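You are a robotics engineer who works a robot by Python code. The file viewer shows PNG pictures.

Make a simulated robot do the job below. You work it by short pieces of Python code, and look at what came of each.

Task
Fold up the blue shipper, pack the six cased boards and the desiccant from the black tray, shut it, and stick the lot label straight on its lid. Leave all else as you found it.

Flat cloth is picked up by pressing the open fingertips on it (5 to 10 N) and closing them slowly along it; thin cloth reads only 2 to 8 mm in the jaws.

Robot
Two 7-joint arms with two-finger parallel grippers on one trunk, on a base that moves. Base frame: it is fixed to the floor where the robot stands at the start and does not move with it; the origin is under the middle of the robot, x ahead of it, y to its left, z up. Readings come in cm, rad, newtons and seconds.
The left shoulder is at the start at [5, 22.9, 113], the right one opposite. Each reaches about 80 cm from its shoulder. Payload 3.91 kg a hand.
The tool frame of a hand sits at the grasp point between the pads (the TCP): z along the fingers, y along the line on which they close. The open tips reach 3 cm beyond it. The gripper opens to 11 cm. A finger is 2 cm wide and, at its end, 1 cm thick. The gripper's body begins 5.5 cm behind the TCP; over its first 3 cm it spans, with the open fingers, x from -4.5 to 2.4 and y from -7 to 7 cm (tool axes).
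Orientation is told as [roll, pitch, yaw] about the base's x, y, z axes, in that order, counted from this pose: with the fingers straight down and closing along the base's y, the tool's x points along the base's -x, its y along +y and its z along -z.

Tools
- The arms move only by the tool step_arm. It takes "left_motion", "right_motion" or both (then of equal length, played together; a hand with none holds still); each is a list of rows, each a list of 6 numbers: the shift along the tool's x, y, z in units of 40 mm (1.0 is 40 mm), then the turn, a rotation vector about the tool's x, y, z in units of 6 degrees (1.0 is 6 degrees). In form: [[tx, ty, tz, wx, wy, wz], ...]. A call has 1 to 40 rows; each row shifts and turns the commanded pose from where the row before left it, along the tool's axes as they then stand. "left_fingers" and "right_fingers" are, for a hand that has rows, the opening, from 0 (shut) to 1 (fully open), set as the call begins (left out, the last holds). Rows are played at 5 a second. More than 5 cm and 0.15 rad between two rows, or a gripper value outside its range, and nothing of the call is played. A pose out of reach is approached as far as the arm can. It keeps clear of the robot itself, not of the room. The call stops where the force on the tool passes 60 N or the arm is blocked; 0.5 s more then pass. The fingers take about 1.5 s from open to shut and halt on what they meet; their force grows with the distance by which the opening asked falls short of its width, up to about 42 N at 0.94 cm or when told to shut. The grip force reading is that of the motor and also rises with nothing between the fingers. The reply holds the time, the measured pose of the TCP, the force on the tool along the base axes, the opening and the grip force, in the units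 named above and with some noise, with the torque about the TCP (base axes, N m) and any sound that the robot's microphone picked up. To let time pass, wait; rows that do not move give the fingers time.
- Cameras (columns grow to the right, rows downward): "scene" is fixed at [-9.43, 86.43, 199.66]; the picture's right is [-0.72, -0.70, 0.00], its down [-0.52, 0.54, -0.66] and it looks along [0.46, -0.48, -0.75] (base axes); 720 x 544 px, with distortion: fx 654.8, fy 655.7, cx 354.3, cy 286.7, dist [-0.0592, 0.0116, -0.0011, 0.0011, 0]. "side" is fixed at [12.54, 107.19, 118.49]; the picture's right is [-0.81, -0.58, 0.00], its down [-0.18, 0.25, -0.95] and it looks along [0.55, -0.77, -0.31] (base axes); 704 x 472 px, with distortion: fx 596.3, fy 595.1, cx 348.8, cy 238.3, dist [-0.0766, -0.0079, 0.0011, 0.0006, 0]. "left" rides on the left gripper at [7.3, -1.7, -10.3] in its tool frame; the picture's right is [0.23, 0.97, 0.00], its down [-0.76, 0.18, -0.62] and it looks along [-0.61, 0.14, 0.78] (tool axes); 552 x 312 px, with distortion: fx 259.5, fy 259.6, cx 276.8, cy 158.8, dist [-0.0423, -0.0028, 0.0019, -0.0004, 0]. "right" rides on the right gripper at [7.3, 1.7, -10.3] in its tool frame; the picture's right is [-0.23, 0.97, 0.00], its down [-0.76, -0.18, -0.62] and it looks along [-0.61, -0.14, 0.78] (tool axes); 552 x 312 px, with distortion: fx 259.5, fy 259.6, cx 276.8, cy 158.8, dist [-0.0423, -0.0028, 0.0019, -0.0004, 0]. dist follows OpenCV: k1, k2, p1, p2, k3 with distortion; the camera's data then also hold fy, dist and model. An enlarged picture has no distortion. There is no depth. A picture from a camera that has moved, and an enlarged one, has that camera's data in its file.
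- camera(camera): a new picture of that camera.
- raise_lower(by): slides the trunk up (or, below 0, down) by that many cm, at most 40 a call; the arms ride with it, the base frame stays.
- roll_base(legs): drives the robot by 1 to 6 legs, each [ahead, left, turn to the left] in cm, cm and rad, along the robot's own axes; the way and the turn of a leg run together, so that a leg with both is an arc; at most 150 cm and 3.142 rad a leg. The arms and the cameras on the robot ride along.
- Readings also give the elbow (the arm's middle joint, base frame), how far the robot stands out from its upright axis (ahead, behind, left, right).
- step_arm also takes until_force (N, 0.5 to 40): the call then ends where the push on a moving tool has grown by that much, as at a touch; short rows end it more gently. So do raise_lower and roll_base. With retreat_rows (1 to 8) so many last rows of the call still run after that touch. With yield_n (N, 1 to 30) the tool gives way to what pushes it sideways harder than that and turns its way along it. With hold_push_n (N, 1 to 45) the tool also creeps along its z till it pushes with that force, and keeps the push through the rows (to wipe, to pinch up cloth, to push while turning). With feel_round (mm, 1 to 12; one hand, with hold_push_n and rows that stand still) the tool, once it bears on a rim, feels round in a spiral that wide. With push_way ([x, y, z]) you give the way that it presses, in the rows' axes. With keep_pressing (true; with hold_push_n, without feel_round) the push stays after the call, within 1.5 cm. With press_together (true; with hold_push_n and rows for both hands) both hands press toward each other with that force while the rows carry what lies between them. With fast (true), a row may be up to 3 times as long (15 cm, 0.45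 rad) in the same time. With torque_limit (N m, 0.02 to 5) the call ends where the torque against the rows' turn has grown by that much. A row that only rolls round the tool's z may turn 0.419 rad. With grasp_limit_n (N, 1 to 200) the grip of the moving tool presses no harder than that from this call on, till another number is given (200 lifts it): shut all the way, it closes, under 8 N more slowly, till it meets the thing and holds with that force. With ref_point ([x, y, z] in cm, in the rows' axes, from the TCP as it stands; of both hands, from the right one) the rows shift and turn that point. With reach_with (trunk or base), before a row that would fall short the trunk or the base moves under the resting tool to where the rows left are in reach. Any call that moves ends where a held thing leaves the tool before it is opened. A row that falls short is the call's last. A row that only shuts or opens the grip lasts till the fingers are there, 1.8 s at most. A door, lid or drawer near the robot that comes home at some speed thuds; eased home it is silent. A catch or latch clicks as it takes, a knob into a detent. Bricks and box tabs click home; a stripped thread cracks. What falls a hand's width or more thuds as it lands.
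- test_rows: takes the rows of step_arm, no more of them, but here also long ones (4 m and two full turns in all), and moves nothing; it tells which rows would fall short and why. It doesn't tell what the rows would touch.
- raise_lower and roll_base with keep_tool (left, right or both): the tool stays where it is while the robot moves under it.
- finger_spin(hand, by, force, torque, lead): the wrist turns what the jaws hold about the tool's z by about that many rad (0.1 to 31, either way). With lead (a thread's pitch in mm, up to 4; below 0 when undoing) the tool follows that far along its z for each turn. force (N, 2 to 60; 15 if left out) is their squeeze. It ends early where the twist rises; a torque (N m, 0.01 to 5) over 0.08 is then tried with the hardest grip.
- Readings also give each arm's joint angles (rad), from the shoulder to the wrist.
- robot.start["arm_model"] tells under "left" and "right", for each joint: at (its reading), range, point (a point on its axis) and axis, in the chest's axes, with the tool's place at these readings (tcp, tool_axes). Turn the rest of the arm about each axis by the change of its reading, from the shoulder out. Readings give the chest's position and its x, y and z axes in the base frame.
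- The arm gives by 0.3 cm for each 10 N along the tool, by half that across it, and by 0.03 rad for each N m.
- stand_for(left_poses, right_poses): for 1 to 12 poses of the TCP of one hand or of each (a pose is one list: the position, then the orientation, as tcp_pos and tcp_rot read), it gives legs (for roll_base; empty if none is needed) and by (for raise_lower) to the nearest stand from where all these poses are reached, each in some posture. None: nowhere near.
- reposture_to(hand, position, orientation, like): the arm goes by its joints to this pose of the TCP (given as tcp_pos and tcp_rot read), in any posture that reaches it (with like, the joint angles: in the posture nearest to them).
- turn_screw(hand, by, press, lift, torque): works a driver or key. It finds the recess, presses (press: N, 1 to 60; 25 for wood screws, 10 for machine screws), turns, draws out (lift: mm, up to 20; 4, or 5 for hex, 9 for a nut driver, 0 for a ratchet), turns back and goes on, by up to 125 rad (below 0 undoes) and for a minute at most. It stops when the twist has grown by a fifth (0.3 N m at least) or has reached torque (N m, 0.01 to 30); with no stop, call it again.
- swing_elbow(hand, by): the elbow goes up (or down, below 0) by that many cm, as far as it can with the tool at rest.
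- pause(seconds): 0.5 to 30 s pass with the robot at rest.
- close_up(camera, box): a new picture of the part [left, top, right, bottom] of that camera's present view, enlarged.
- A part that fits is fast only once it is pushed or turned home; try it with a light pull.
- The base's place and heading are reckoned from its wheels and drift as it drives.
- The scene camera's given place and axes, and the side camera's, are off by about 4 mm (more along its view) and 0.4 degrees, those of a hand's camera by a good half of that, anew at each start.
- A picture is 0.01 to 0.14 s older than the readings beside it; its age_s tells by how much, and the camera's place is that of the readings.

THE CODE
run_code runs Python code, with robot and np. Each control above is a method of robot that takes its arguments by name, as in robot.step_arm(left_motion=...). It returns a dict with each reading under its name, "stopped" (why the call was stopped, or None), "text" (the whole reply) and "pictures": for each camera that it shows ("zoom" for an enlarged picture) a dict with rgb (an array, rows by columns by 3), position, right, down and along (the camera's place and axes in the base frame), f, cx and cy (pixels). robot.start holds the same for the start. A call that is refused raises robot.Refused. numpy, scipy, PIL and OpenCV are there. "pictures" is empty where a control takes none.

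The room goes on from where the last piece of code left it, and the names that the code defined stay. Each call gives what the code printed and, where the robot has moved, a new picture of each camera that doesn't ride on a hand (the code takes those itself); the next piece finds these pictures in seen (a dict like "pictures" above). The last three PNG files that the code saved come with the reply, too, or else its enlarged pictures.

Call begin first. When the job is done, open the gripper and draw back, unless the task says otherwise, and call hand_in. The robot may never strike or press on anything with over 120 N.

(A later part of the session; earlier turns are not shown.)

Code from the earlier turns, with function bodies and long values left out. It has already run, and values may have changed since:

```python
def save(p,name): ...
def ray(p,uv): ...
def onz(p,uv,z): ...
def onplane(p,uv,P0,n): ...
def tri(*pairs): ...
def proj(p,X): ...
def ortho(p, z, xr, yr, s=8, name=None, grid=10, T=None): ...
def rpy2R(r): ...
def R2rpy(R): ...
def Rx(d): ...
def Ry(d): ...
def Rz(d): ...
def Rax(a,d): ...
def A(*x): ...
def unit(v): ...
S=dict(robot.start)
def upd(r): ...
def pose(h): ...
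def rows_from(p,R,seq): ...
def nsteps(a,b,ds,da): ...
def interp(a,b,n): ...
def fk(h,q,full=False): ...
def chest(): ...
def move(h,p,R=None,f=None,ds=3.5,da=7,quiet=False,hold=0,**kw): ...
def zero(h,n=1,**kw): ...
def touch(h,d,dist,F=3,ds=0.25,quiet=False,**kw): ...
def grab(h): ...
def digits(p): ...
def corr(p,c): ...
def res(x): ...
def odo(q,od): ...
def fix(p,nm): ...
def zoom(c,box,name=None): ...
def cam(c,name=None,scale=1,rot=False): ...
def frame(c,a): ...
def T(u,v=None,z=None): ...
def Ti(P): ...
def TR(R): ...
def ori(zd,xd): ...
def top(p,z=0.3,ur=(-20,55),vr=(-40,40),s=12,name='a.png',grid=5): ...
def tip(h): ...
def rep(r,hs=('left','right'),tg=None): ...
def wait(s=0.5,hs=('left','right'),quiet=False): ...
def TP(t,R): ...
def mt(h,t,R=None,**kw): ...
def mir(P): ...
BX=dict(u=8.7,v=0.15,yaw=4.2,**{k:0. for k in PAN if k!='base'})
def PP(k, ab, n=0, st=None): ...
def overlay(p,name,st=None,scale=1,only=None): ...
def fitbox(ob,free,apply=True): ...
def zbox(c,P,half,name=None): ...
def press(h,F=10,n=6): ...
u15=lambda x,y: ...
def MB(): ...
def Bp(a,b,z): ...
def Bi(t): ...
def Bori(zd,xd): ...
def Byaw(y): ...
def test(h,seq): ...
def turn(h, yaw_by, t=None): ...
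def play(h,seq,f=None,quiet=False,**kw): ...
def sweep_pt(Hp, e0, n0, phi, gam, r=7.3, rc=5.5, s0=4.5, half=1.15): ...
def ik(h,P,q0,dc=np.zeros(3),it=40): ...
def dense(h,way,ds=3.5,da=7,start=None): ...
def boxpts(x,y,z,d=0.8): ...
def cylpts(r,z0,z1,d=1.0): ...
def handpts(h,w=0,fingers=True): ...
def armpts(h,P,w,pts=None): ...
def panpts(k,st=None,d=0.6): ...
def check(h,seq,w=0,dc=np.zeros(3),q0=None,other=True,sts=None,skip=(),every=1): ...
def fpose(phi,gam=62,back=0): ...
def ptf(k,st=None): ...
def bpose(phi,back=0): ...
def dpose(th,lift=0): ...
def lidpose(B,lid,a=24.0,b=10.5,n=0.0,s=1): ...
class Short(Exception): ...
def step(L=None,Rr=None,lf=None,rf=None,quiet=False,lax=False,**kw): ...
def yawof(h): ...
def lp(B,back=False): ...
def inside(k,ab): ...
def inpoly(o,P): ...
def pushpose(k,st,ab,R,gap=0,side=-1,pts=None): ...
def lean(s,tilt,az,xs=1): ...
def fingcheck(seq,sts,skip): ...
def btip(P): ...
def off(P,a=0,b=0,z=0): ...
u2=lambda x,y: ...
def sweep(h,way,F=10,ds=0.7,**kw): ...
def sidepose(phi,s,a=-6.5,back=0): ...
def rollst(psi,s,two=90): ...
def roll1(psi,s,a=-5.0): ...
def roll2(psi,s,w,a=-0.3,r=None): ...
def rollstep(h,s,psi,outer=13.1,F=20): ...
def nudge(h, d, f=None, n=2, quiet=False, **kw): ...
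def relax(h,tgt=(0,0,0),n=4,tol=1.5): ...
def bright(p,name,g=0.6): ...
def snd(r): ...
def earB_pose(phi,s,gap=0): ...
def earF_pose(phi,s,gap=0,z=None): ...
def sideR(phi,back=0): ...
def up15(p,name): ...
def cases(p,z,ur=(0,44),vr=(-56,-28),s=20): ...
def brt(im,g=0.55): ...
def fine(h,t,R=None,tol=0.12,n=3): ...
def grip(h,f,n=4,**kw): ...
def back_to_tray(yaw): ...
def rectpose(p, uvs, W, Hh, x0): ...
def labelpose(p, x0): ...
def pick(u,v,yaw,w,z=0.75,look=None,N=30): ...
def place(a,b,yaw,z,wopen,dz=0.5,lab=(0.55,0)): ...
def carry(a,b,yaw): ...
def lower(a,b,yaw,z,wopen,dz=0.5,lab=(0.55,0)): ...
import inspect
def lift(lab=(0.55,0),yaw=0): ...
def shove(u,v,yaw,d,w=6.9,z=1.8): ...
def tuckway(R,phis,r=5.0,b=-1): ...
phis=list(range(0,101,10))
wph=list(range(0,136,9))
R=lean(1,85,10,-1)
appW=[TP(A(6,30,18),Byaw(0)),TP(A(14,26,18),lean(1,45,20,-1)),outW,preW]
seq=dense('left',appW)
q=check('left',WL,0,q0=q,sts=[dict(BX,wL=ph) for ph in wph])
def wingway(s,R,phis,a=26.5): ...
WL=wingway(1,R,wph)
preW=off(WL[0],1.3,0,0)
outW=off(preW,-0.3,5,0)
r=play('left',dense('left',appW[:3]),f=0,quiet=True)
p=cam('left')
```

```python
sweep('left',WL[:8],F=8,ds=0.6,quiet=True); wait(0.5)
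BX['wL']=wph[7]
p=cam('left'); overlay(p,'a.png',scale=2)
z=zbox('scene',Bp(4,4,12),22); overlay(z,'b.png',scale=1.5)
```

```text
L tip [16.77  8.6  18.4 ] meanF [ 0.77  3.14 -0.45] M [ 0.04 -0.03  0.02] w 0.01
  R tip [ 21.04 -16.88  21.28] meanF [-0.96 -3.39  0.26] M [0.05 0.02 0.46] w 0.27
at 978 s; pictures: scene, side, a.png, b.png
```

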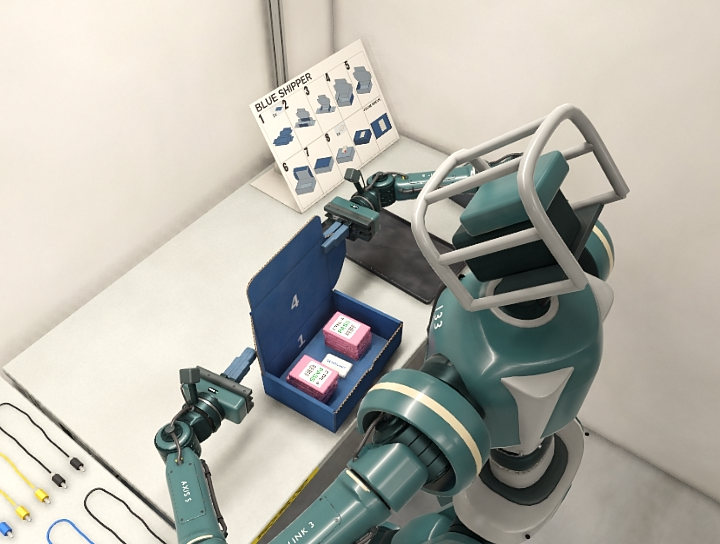

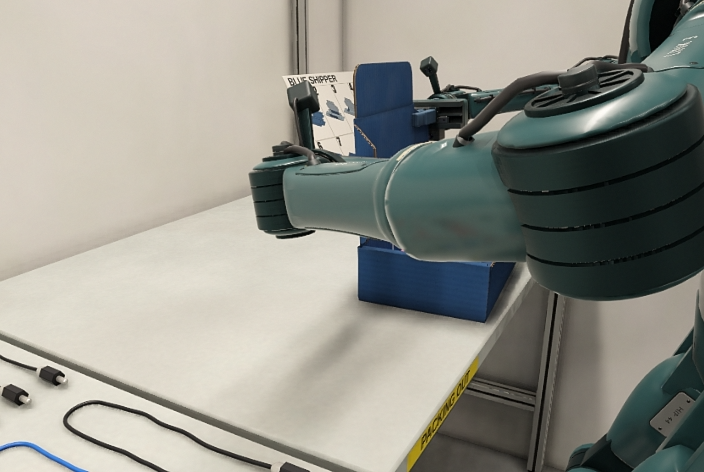

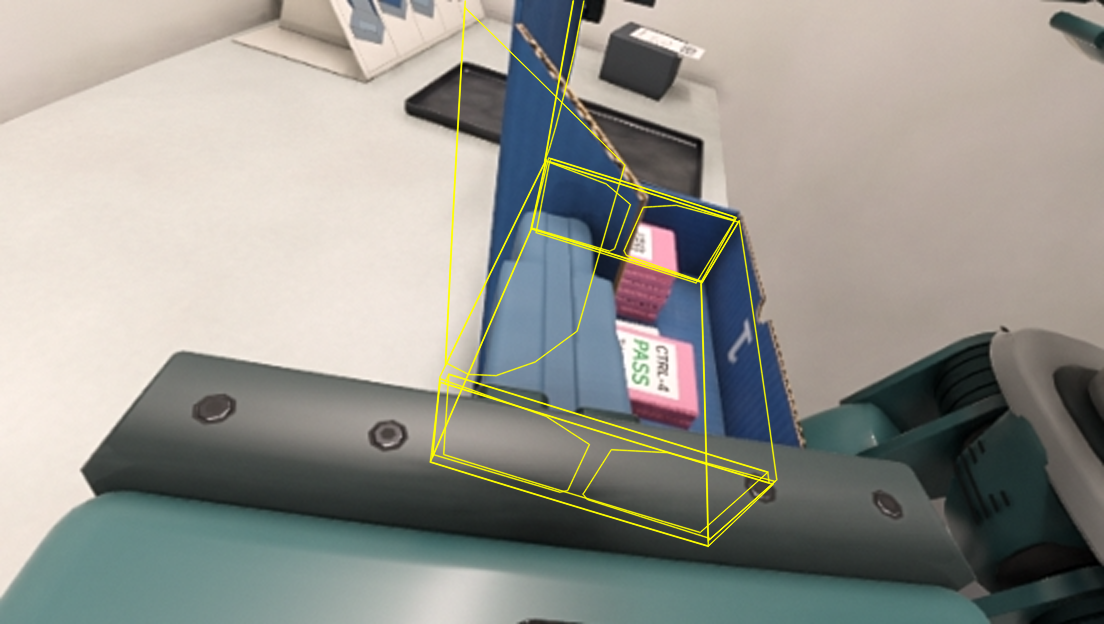

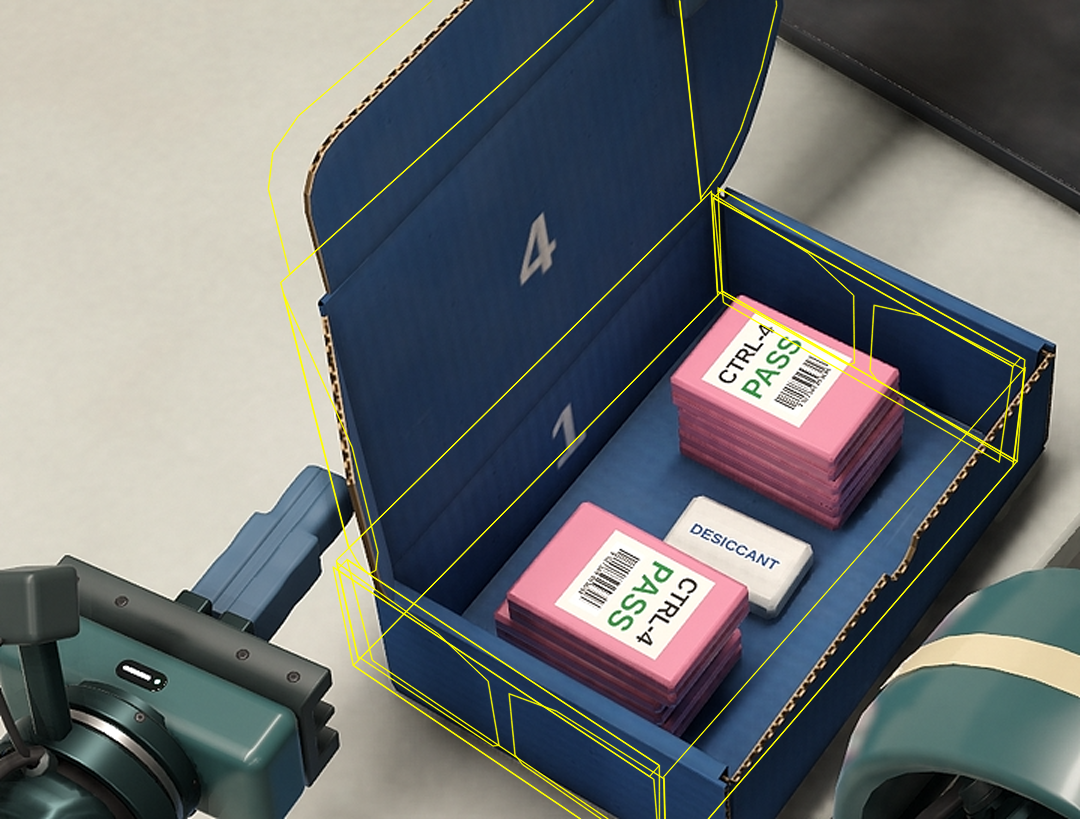

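```python
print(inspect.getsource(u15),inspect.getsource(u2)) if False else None
U=lambda x,y,s:np.array([(x+.5)/s-.5,(y+.5)/s-.5])
ob=[(z,'lid',(32.06,11.78),U(324,301,1.5)),(z,'sR',(8.15,-20.17,-0.15),U(724,189,1.5)),(z,'sR',(-8.15,-20.17,-0.15),U(1050,344,1.5)),(z,'sL',(-8.15,20.78,-0.15),U(724,766,1.5)),(z,'wL',(29.2,18.1),U(352,483,1.5)),
    (p,'wL',(29.2,18.1),U(644,198,2)),(p,'wL',(31.4,11.78),U(520,26,2)),(p,'sR',(-8.15,-20.17,-0.15),U(742,215,2))]
fitbox(ob,['u','v','yaw','lid','wL'])
overlay(p,'a.png',scale=2); overlay(z,'b.png',scale=1.5)
```

```text
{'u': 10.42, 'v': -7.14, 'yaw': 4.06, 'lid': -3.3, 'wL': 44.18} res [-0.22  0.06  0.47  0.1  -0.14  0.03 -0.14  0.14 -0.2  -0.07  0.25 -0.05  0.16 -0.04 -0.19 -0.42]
at 978 s; pictures: a.png, b.png
```

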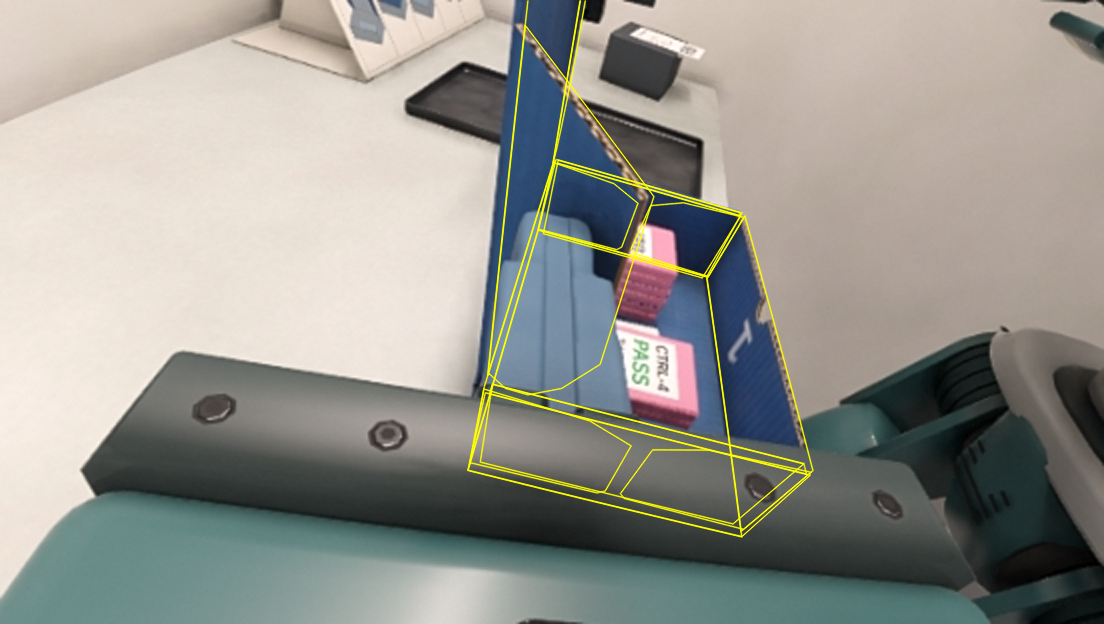

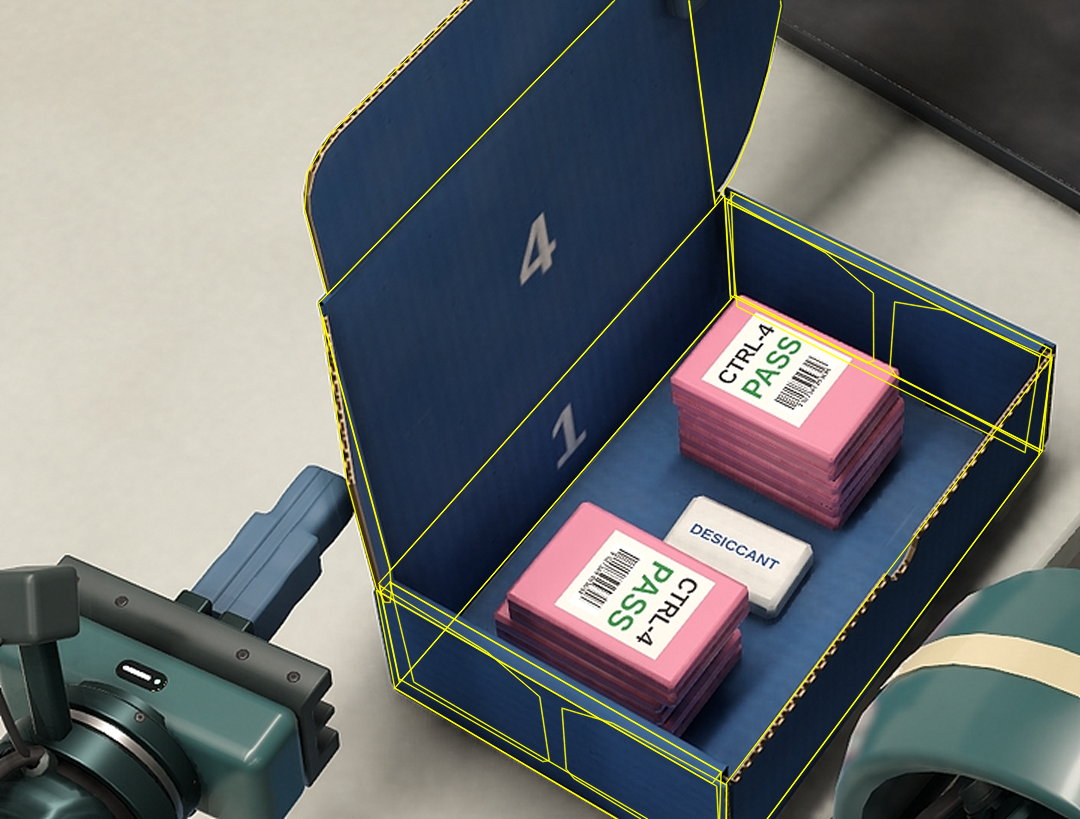

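```python
def yawed(dy,piv=(9.3,-11.5)):
    # box state turned by dy about a point given in box axes
    P=Bp(piv[0],piv[1],0); c=P+Rz(dy)@(A(BX['u'],BX['v'],0)-P)
    return dict(BX,u=c[0],v=c[1],yaw=BX['yaw']+dy)
R=pose('left')[1]
W=[pushpose('wL',dict(yawed(dy),wL=ph),(26.5,11.78+r_),R) for ph,dy,r_ in ((53,0,4.8),(62,0,5.0),(71,-0.2,5.1),(80,-0.6,5.2),(89,-1.2,5.2),(98,-1.9,5.2),(107,-2.6,5.2))]
print(tip('left'),[Ti(w[0]+3*w[1][:,2]).round(1).tolist() for w in W])
sweep('left',W,F=8,ds=0.6,quiet=True); wait(0.5)
BX.update(yawed(-2.6)); BX['wL']=107
p=cam('left'); overlay(p,'a.png',scale=2)
z=zbox('scene',Bp(4,4,12),22); overlay(z,'b.png',scale=1.5)
```

```text
[16.77  8.6  18.4 ] [[15.4, 8.7, 18.5], [14.6, 8.0, 18.6], [14.2, 7.3, 18.6], [14.0, 6.4, 18.6], [14.2, 5.5, 18.6], [14.5, 4.6, 18.6], [14.9, 4.0, 18.6]]
  L tip [14.69  4.1  18.58] meanF [ 0.93  3.25 -1.37] M [0.01 0.02 0.04] w 0.01
  R tip [ 21.02 -16.88  21.28] meanF [-1.17 -4.48 -0.07] M [-0.14  0.09  0.58] w 0.27
at 982 s; pictures: scene, side, a.png, b.png
```

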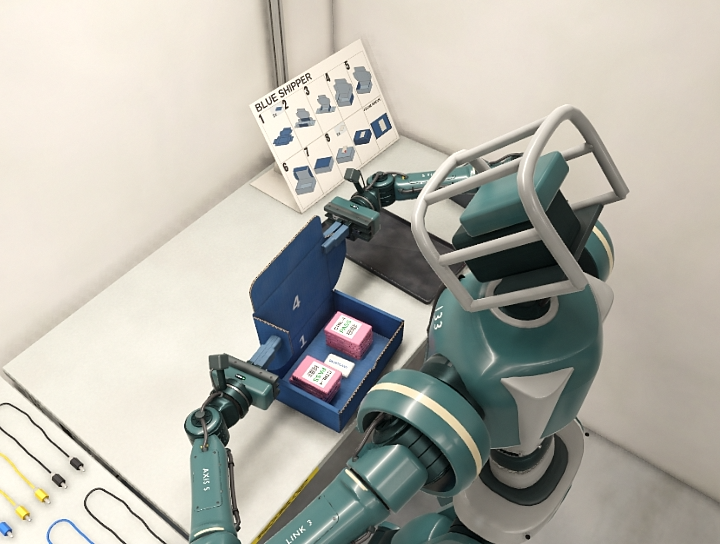

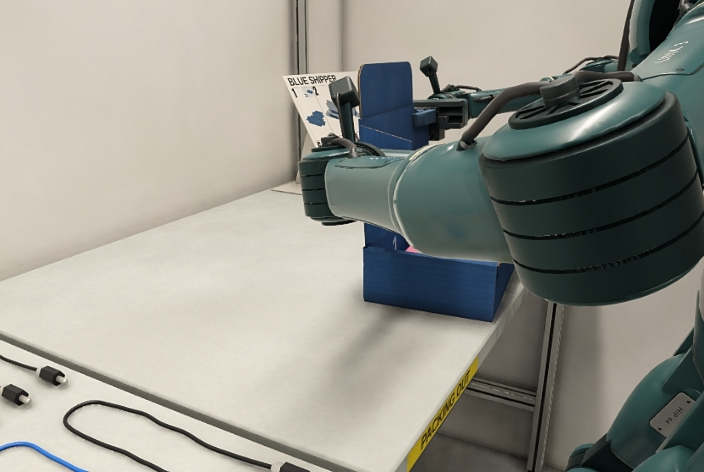

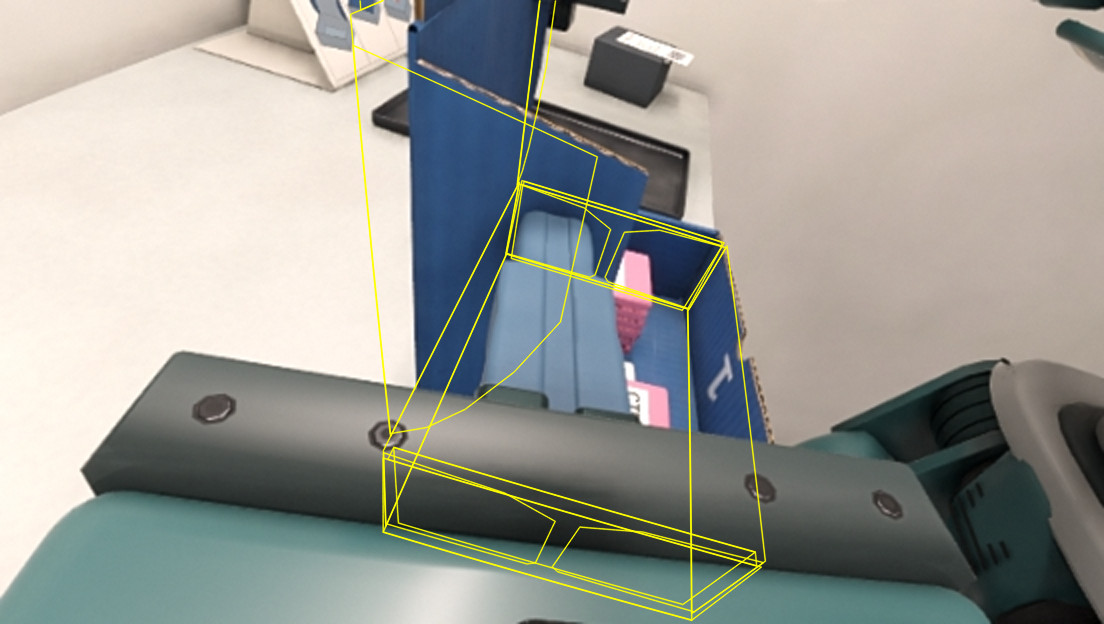

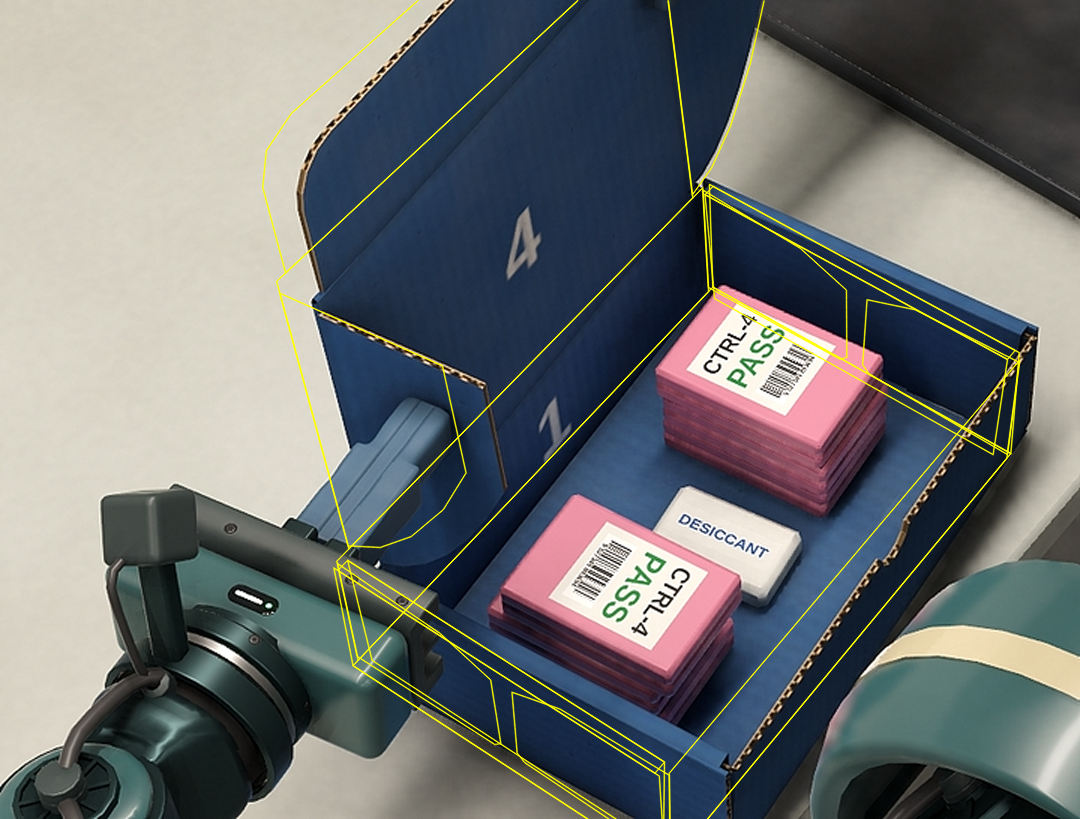

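```python
ob=[(z,'lid',(32.06,11.78),U(316,298,1.5)),(z,'sR',(8.15,-20.17,-0.15),U(708,180,1.5)),(z,'sR',(-8.15,-20.17,-0.15),U(1034,328,1.5)),(z,'sL',(-8.15,20.78,-0.15),U(728,755,1.5)),(z,'wL',(29.2,18.1),U(486,385,1.5)),
    (p,'wL',(29.2,18.1),U(648,173,2)),(p,'wL',(31.4,11.78),U(417,60,2)),(p,'sR',(-8.15,-20.17,-0.15),U(721,231,2))]
fitbox(ob,['u','v','yaw','lid','wL'])
Rp,tp=ptf('wL'); print('tip in wing frame',(tip('left')-tp)@Rp)
r0=((tip('left')-tp)@Rp)[1]; ph0=BX['wL']; y0=BX['yaw']
W=[pushpose('wL',dict(yawed(dy),wL=ph),(26.5,r0+dr),R) for ph,dy,dr in ((ph0,0,0),(ph0+6,-1.5,0.1),(ph0+14,-3,0.3),(ph0+22,-4.5,0.5),(130,-6,0.7))]
print(tip('left'),[Ti(w[0]+3*w[1][:,2]).round(1).tolist() for w in W])
```

```text
{'u': 10.02, 'v': -7.57, 'yaw': 5.86, 'lid': -3.93, 'wL': 103.04} res [-0.14  0.05  0.29  0.04 -0.12 -0.1  -0.12  0.04 -0.22 -0.12  0.22 -0.11  0.18  0.1  -0.11 -0.06]
tip in wing frame [26.52 15.43 -0.18]
[14.69  4.1  18.58] [[14.6, 4.3, 18.6], [15.2, 4.1, 18.6], [15.7, 3.7, 18.6], [16.3, 3.2, 18.6], [16.9, 2.9, 18.6]]
at 982 s; pictures: none, as the robot has not moved
```

```python
t=tip('left')
play('left',dense('left',[TP(t+A(1.2,1.2,0),R),TP(t+A(2.0,3.5,0),R),TP(t+A(1.5,6,0),R)],ds=0.6),quiet=True); wait(0.5)
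BX['wL']=66
p=cam('left'); overlay(p,'a.png',scale=2)
z=zbox('scene',Bp(4,4,12),22); overlay(z,'b.png',scale=1.5)
```

```text
L tip [16.36  9.88 18.81] meanF [ 0.11  0.22 -0.06] M [-0.01  0.    0.  ] w 0.01
  R tip [ 21.2  -16.69  21.29] meanF [ 0.02 -1.35 -0.17] M [-0.02  0.03  0.12] w 0.25
at 986 s; pictures: scene, side, a.png, b.png
```

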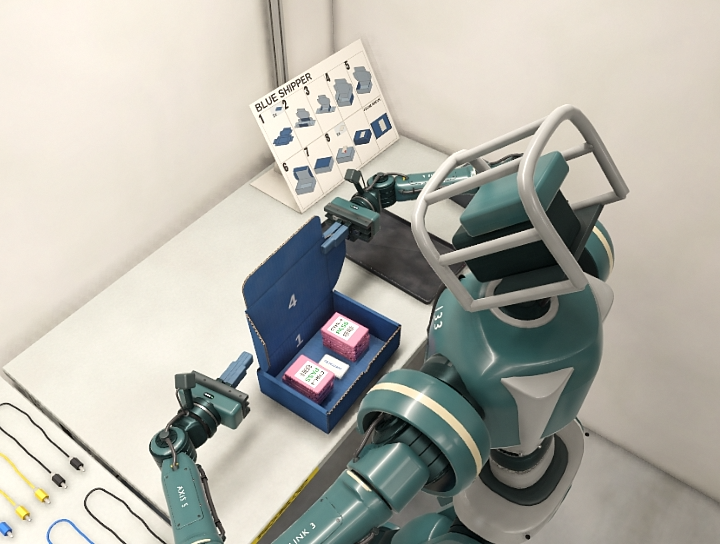

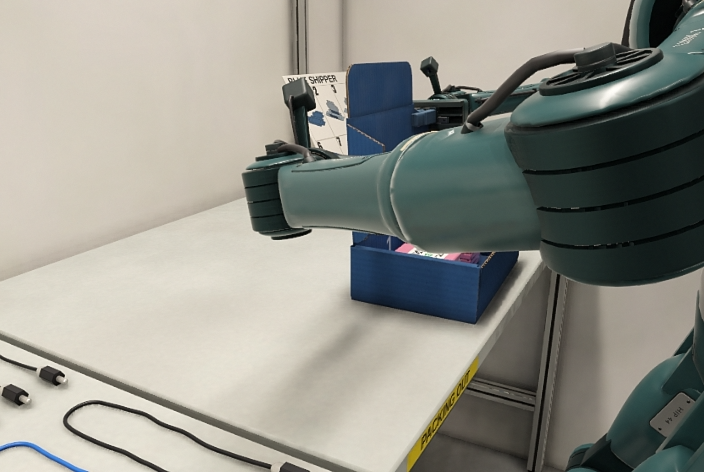

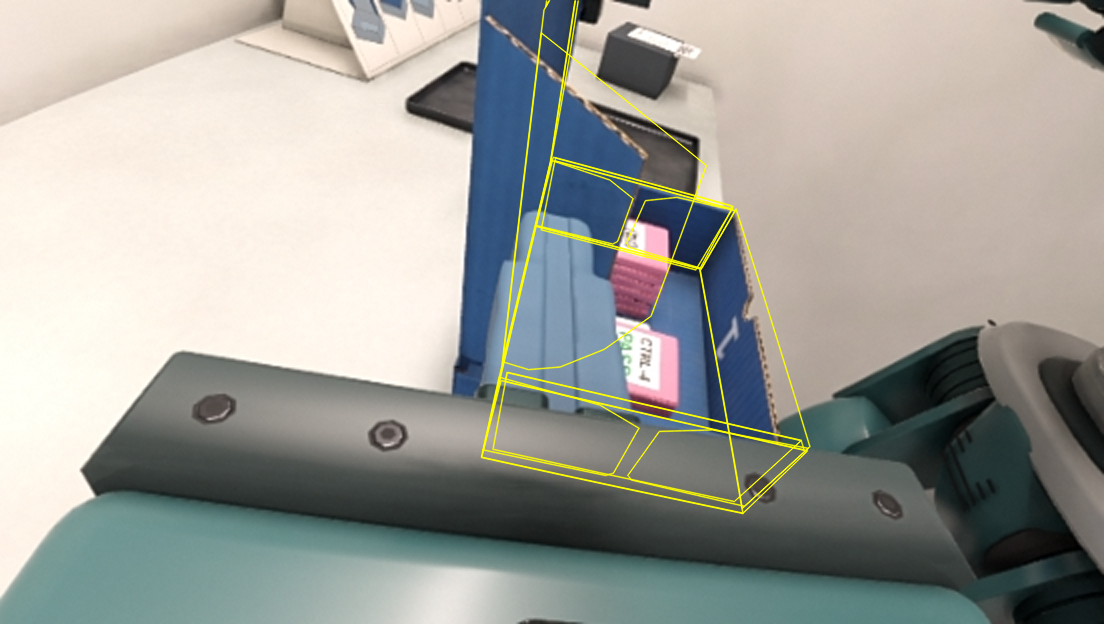

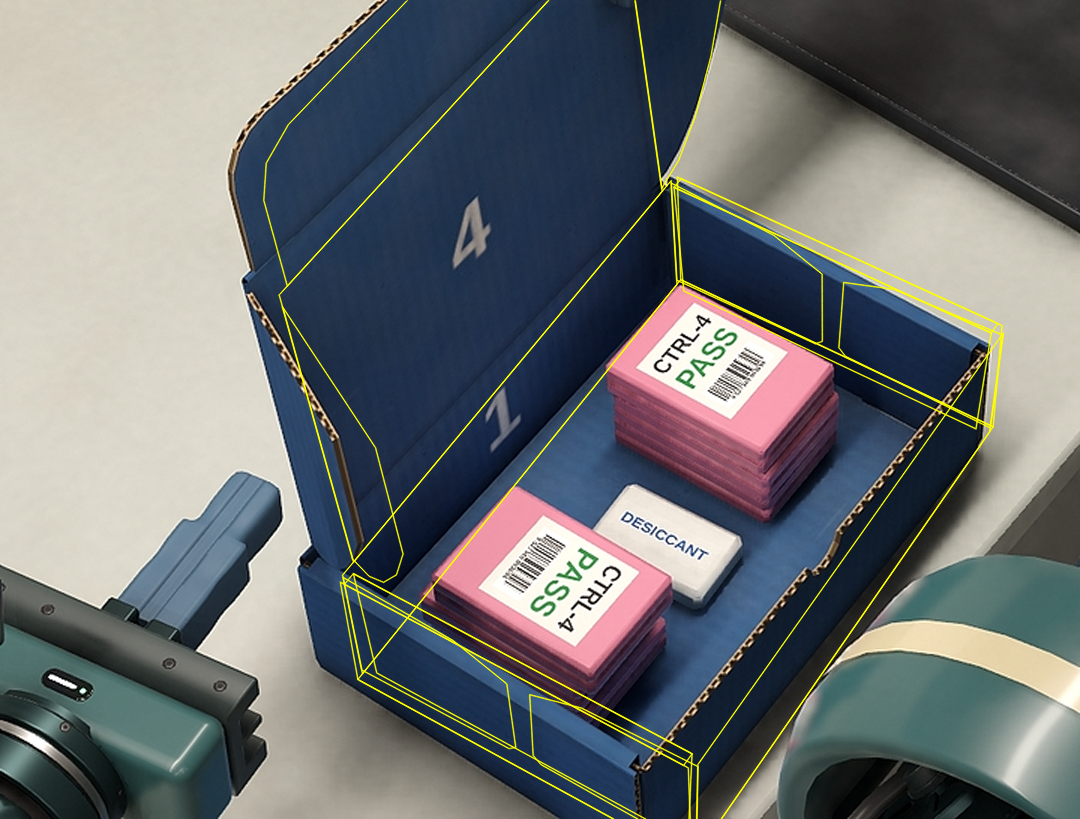

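```python
ob=[(z,'lid',(32.06,11.78),U(247,279,1.5)),(z,'sR',(8.15,-20.17,-0.15),U(675,179,1.5)),(z,'sR',(-8.15,-20.17,-0.15),U(984,345,1.5)),(z,'sL',(-8.15,20.78,-0.15),U(640,755,1.5)),(z,'wL',(29.2,18.1),U(337,437,1.5)),(z,'sL',(8.15,20.17,-0.15),U(300,566,1.5)),
    (p,'wL',(29.2,18.1),U(647,157,2)),(p,'wL',(31.4,11.78),U(487,18,2)),(p,'sR',(-8.15,-20.17,-0.15),U(733,208,2))]
fitbox(ob,['u','v','yaw','lid','wL'])
R=lean(1,85,12,-1)
W=[pushpose('wL',dict(yawed(dy),wL=ph),(26.5,11.78+r_),R) for ph,dy,r_ in ((55,0,5.3),(65,0,5.3),(75,0,5.3),(85,0,5.3),(95,0,5.4),(105,-0.5,5.5),(115,-1,5.6),(125,-1.5,5.65),(133,-2,5.7))]
print(tip('left'),[Ti(w[0]+3*w[1][:,2]).round(1).tolist() for w in W])
sweep('left',W,F=9,ds=0.6,quiet=True); wait(0.5)
BX.update(yawed(-2)); BX['wL']=133
p=cam('left'); overlay(p,'a.png',scale=2)
z=zbox('scene',Bp(4,4,12),22); overlay(z,'b.png',scale=1.5)
```

```text
{'u': 10.88, 'v': -6.74, 'yaw': 2.05, 'lid': -3.53, 'wL': 67.56} res [-0.13 -0.02  0.08 -0.01 -0.13 -0.21 -0.17 -0.01 -0.17 -0.11  0.24 -0.    0.2  -0.05  0.15  0.03 -0.05  0.29]
[16.36  9.88 18.81] [[15.9, 9.1, 18.6], [15.3, 8.2, 18.6], [14.8, 7.2, 18.6], [14.5, 6.2, 18.7], [14.4, 5.0, 18.7], [14.7, 4.1, 18.7], [15.0, 3.3, 18.7], [15.5, 2.5, 18.6], [16.0, 2.0, 18.6]]
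  L tip [15.93  2.03 18.46] meanF [-2.18  1.54  2.24] M [-0.08 -0.06 -0.02] w 0.01
  R tip [ 21.1  -16.66  21.36] meanF [ 0.71 -2.36 -0.1 ] M [-0.01  0.03  0.01] w 0.25
at 991 s; pictures: scene, side, a.png, b.png
```

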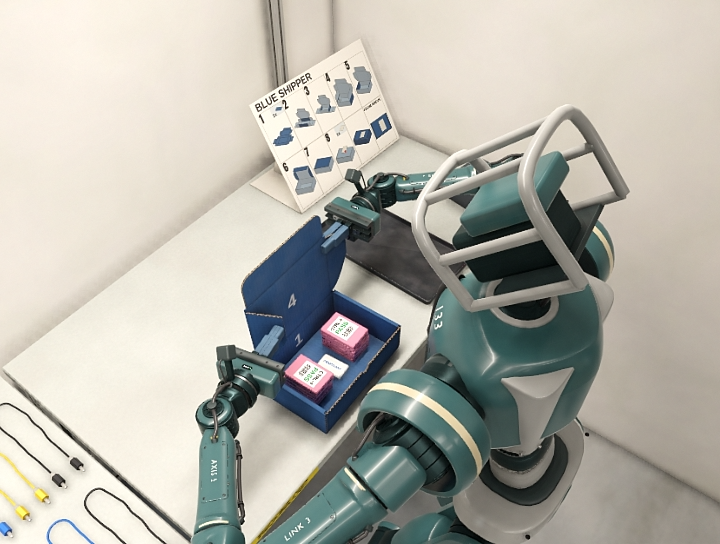

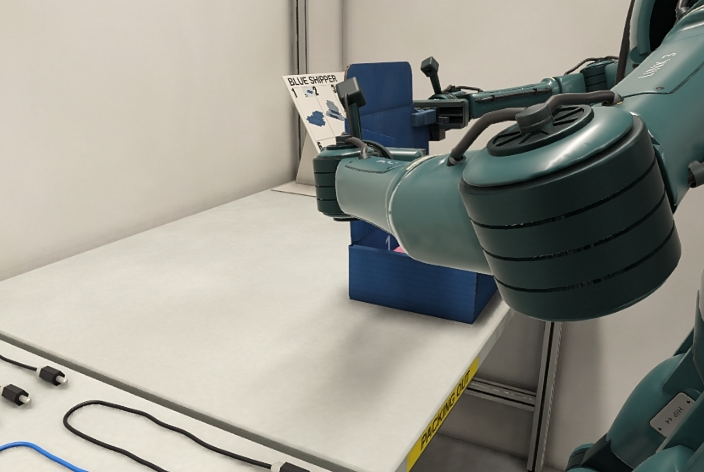

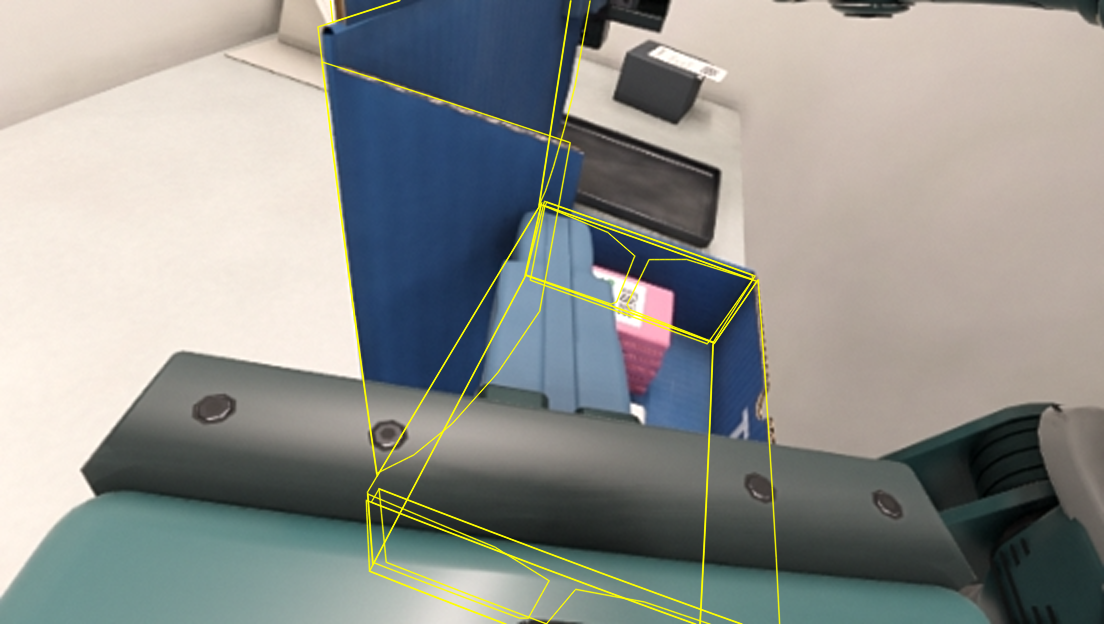

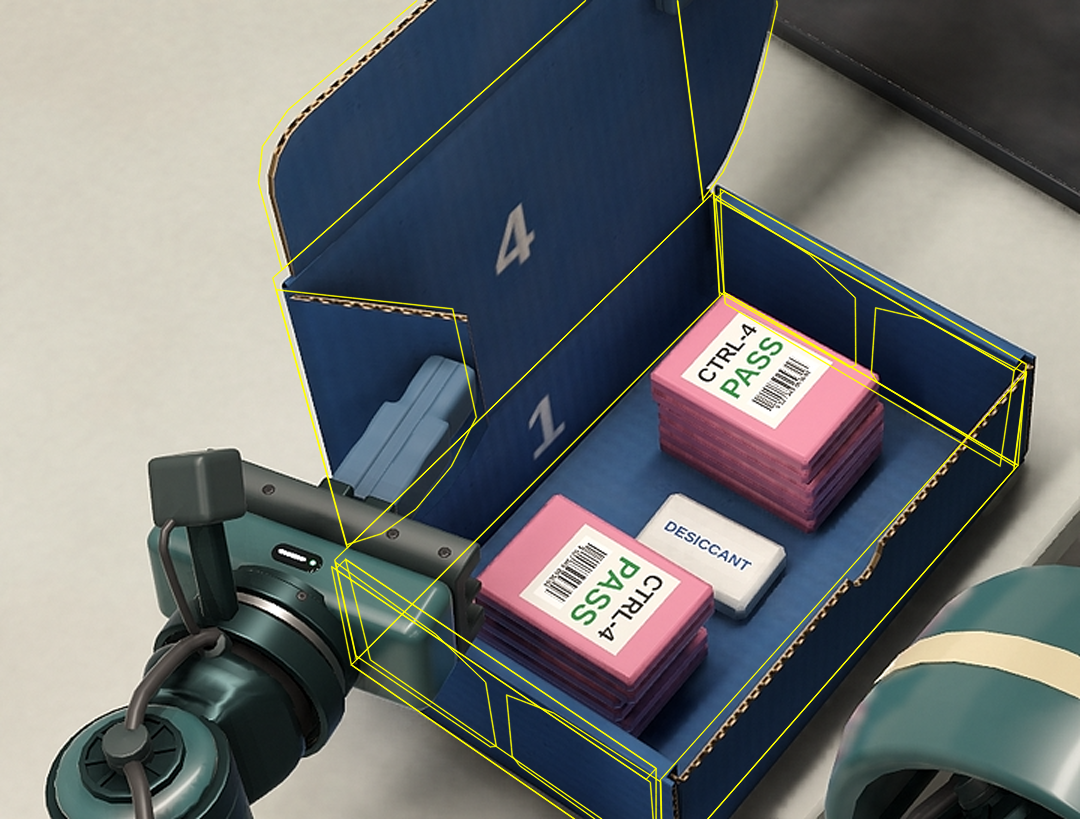

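```python
ob=[(z,'lid',(32.06,11.78),U(286,285,1.5)),(z,'sR',(8.15,-20.17,-0.15),U(719,186,1.5)),(z,'sR',(-8.15,-20.17,-0.15),U(1032,355,1.5)),(z,'sL',(-8.15,20.78,-0.15),U(677,765,1.5)),(z,'wL',(29.2,18.1),U(467,318,1.5)),
    (p,'wL',(29.2,18.1),U(583,153,2)),(p,'wL',(31.4,11.78),U(330,65,2)),(p,'sR',(-8.15,-20.17,-0.15),U(754,271,2))]
fitbox(ob,['u','v','yaw','lid','wL'])
# a little further: +5 deg
ph=BX['wL']; Rp,tp=ptf('wL'); rr=((tip('left')-tp)@Rp)[1]
if ph<132:
    W2_=[pushpose('wL',dict(yawed(-0.4),wL=135),(26.5,rr),R)]
    print(tip('left'),Ti(W2_[0][0]+3*R[:,2]))
    sweep('left',W2_,F=6,ds=0.3,quiet=True); wait(0.5)
play('left',dense('left',W[::-1][1:6]+[off(W[3],0,3,0)],ds=0.8),quiet=True); wait(0.5)
BX['wL']=88
p=cam('left'); overlay(p,'a.png',scale=2)
z=zbox('scene',Bp(4,4,12),22); overlay(z,'b.png',scale=1.5)
```

```text
{'u': 10.92, 'v': -6.63, 'yaw': 1.48, 'lid': -4.28, 'wL': 129.88} res [-0.21 -0.06  0.24  0.11 -0.17 -0.08 -0.05  0.07 -0.22 -0.04  0.17 -0.13  0.25  0.09 -0.08 -0.08]
[15.93  2.03 18.46] [16.08  2.01 18.64]
  L tip [16.08  1.98 18.57] meanF [-1.53  1.77 -1.47] M [0.   0.02 0.03] w 0.01
  R tip [ 21.13 -16.78  21.48] meanF [ 1.62 -2.75  0.28] M [ 0.08  0.05 -0.03] w 0.25
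  L tip [14.52  9.28 18.94] meanF [-0.13 -0.2  -0.29] M [-0.02  0.    0.  ] w 0.01
  R tip [ 21.23 -16.65  21.32] meanF [ 0.39 -0.42  0.32] M [ 0.04 -0.07  0.07] w 0.25
at 995 s; pictures: scene, side, a.png, b.png
```

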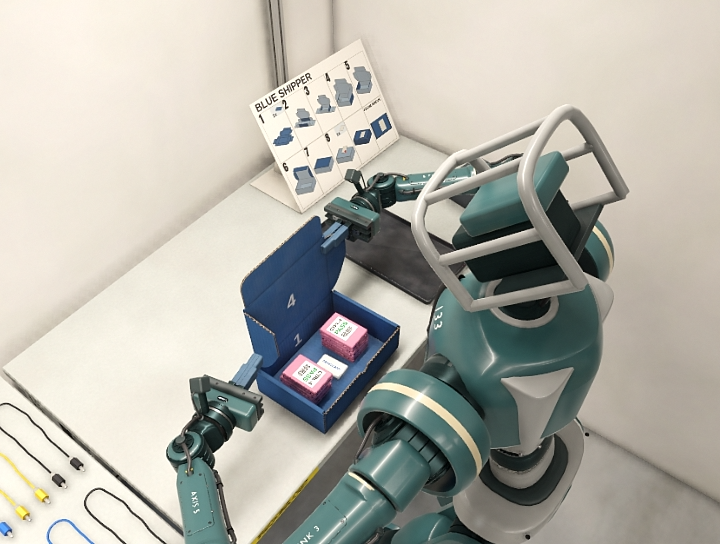

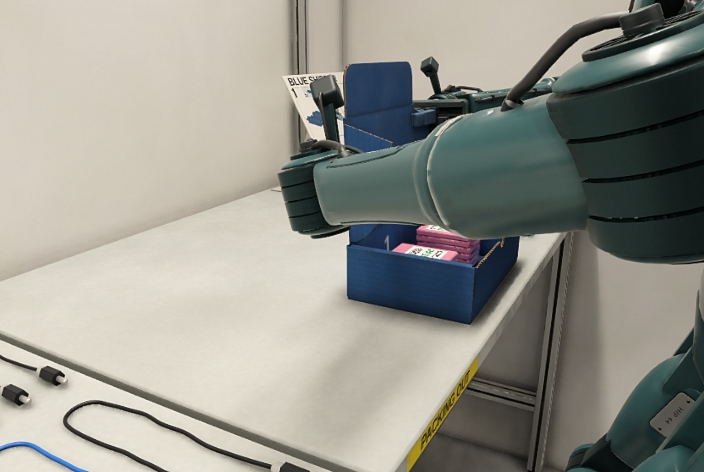

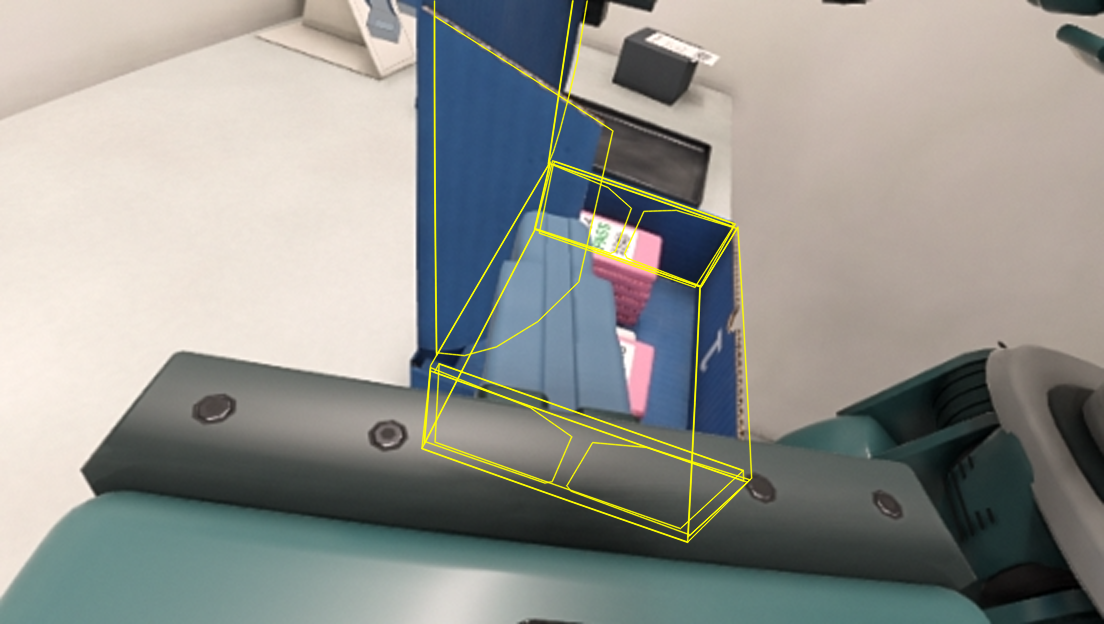

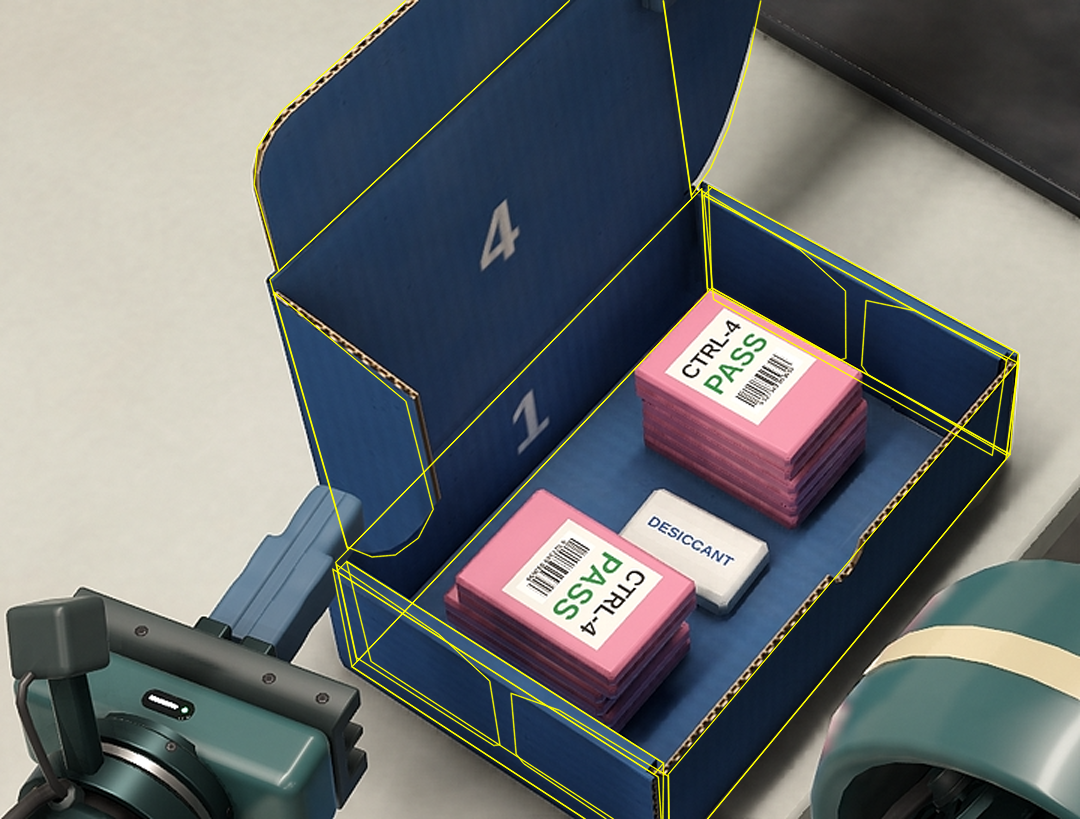

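```python
ob=[(z,'lid',(32.06,11.78),U(271,279,1.5)),(z,'sR',(8.15,-20.17,-0.15),U(704,184,1.5)),(z,'sR',(-8.15,-20.17,-0.15),U(1015,354,1.5)),(z,'sL',(-8.15,20.78,-0.15),U(659,761,1.5)),(z,'wL',(29.2,18.1),U(416,395,1.5)),(z,'sL',(8.15,20.17,-0.15),U(331,566,1.5)),
    (p,'wL',(29.2,18.1),U(605,124,2)),(p,'wL',(31.4,11.78),U(423,8,2)),(p,'sR',(-8.15,-20.17,-0.15),U(737,224,2))]
fitbox(ob,['u','v','yaw','lid','wL'])
print(S['left_joint angles'])
for tl,az,b in ((45,0,-2),(45,0,-5),(35,0,-4)):
    R=lean(1,tl,az,-1)
    W=tuckway(R,phis,b=b); pre=off(W[0],1.3,0,0); hi=off(pre,0,2,4)
    app=[off(pose('left'),0,4,1),TP(Bp(8,20,30),lean(1,65,5,-1)),TP(Bp(11,10,33),R),hi,pre]
    seq=dense('left',app); print(tl,az,b); q=check('left',seq,0,every=2)
    check('left',W,0,q0=q,sts=[dict(BX,tuck=ph) for ph in phis]); test('left',dense('left',app+W[::2],ds=6,da=10))
```

```text
{'u': 10.97, 'v': -6.49, 'yaw': 0.88, 'lid': -4.22, 'wL': 93.23} res [-0.2  -0.05  0.37  0.09 -0.1  -0.05 -0.13  0.06 -0.21 -0.16  0.02  0.07  0.18 -0.    0.22  0.23 -0.25 -0.09]
[0.508, 1.389, -0.876, 1.993, -0.154, 0.749, -1.85]
45 0 -2
left 15 {'err': (0.0, 14), 'ang': (0.0, 14), 'marg': (0.51, 9, 6), 'other': (10.5, 14), 'table': (15.8, 0), 'body': (1.4, 14, 'tuck')} q [ 1.44  0.53 -1.08  1.55 -1.29  1.32 -0.56]
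left 11 {'err': (0.0, 10), 'ang': (0.0, 10), 'marg': (0.56, 10, 4), 'other': (8.6, 10), 'table': (23.6, 10), 'body': (1.4, 0, 'tuck')} q [ 1.33  0.69 -1.11  1.96 -1.38  1.18 -0.35]
left every row is in reach
45 0 -5
left 16 {'err': (0.0, 15), 'ang': (0.0, 15), 'marg': (0.51, 9, 6), 'other': (8.3, 15), 'table': (15.8, 0), 'body': (1.4, 15, 'tuck')} q [ 1.46  0.46 -1.1   1.51 -1.32  1.3  -0.52]
left 11 {'err': (0.0, 10), 'ang': (0.0, 10), 'marg': (0.59, 10, 4), 'other': (6.2, 10), 'table': (23.6, 10), 'body': (1.4, 0, 'tuck')} q [ 1.35  0.6  -1.14  1.93 -1.42  1.16 -0.29]
left every row is in reach
35 0 -4
left 17 {'err': (0.0, 16), 'ang': (0.0, 16), 'marg': (0.38, 10, 6), 'other': (8.9, 16), 'table': (15.8, 0), 'body': (3.0, 16, 'tuck')} q [ 1.54  0.4  -1.13  1.46 -1.36  1.45 -0.48]
left 11 {'err': (0.0, 10), 'ang': (0.0, 10), 'marg': (0.57, 0, 6), 'other': (6.7, 10), 'table': (23.6, 10), 'body': (3.0, 0, 'tuck')} q [ 1.43  0.54 -1.17  1.88 -1.44  1.33 -0.23]
left every row is in reach
at 995 s; pictures: scene, side
```

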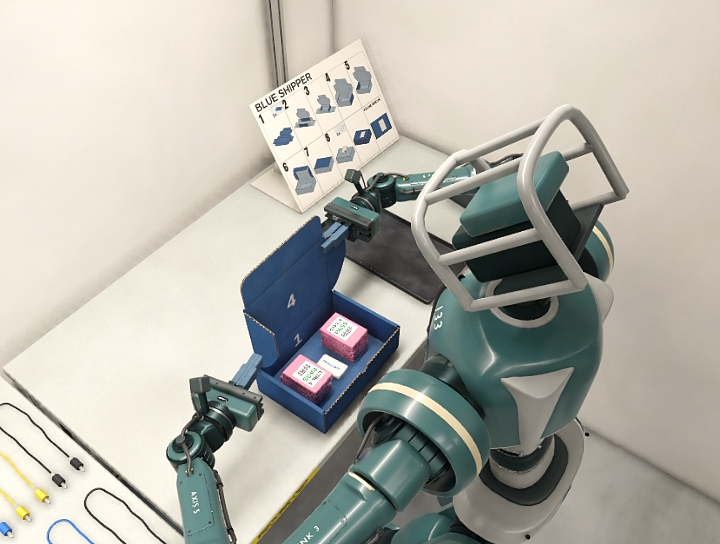

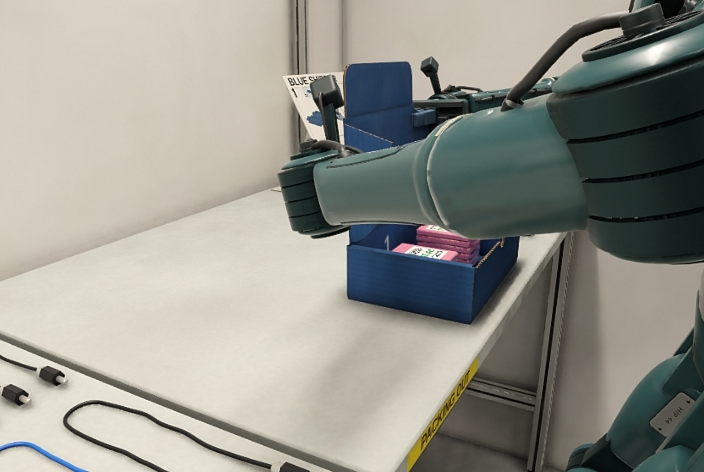

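```python
R=lean(1,35,0,-1); b=-4.5
W=tuckway(R,phis,r=5.2,b=b); pre=off(W[0],1.3,0,0); hi=off(pre,0,2,4)
app=[off(pose('left'),0,4,1),TP(Bp(8,20,30),lean(1,65,5,-1)),TP(Bp(11,10,33),R),hi]
r=play('left',dense('left',app),quiet=True); rep(r)
sweep('left',[pre],F=3,quiet=True)
sweep('left',W[:7],F=10,ds=0.6,quiet=True); wait(0.5)
BX['tuck']=60
p=cam('left'); overlay(p,'a.png',scale=2)
z=zbox('side',Bp(4,0,15),27); overlay(z,'b.png',scale=1.5)
```

```text
L tip [24.5  -8.68 32.92] z [ 0.02 -0.57 -0.82] F [ 0.4 -0.2  0.9] w 0.01 32.7 
R tip [ 21.24 -16.64  21.33] z [-0.01  1.    0.  ] F [ 0.4 -0.3  0.5] w 0.25 41.9 
  L tip [ 17.75 -10.99  27.63] meanF [ 8.24 -1.25  0.1 ] M [-0.06 -0.21  0.12] w 0.01
  R tip [ 20.48 -16.36  21.35] meanF [-7.98  2.15  0.43] M [-0.05 -0.51  0.64] w 0.3
at 1005 s; pictures: scene, side, a.png, b.png
```

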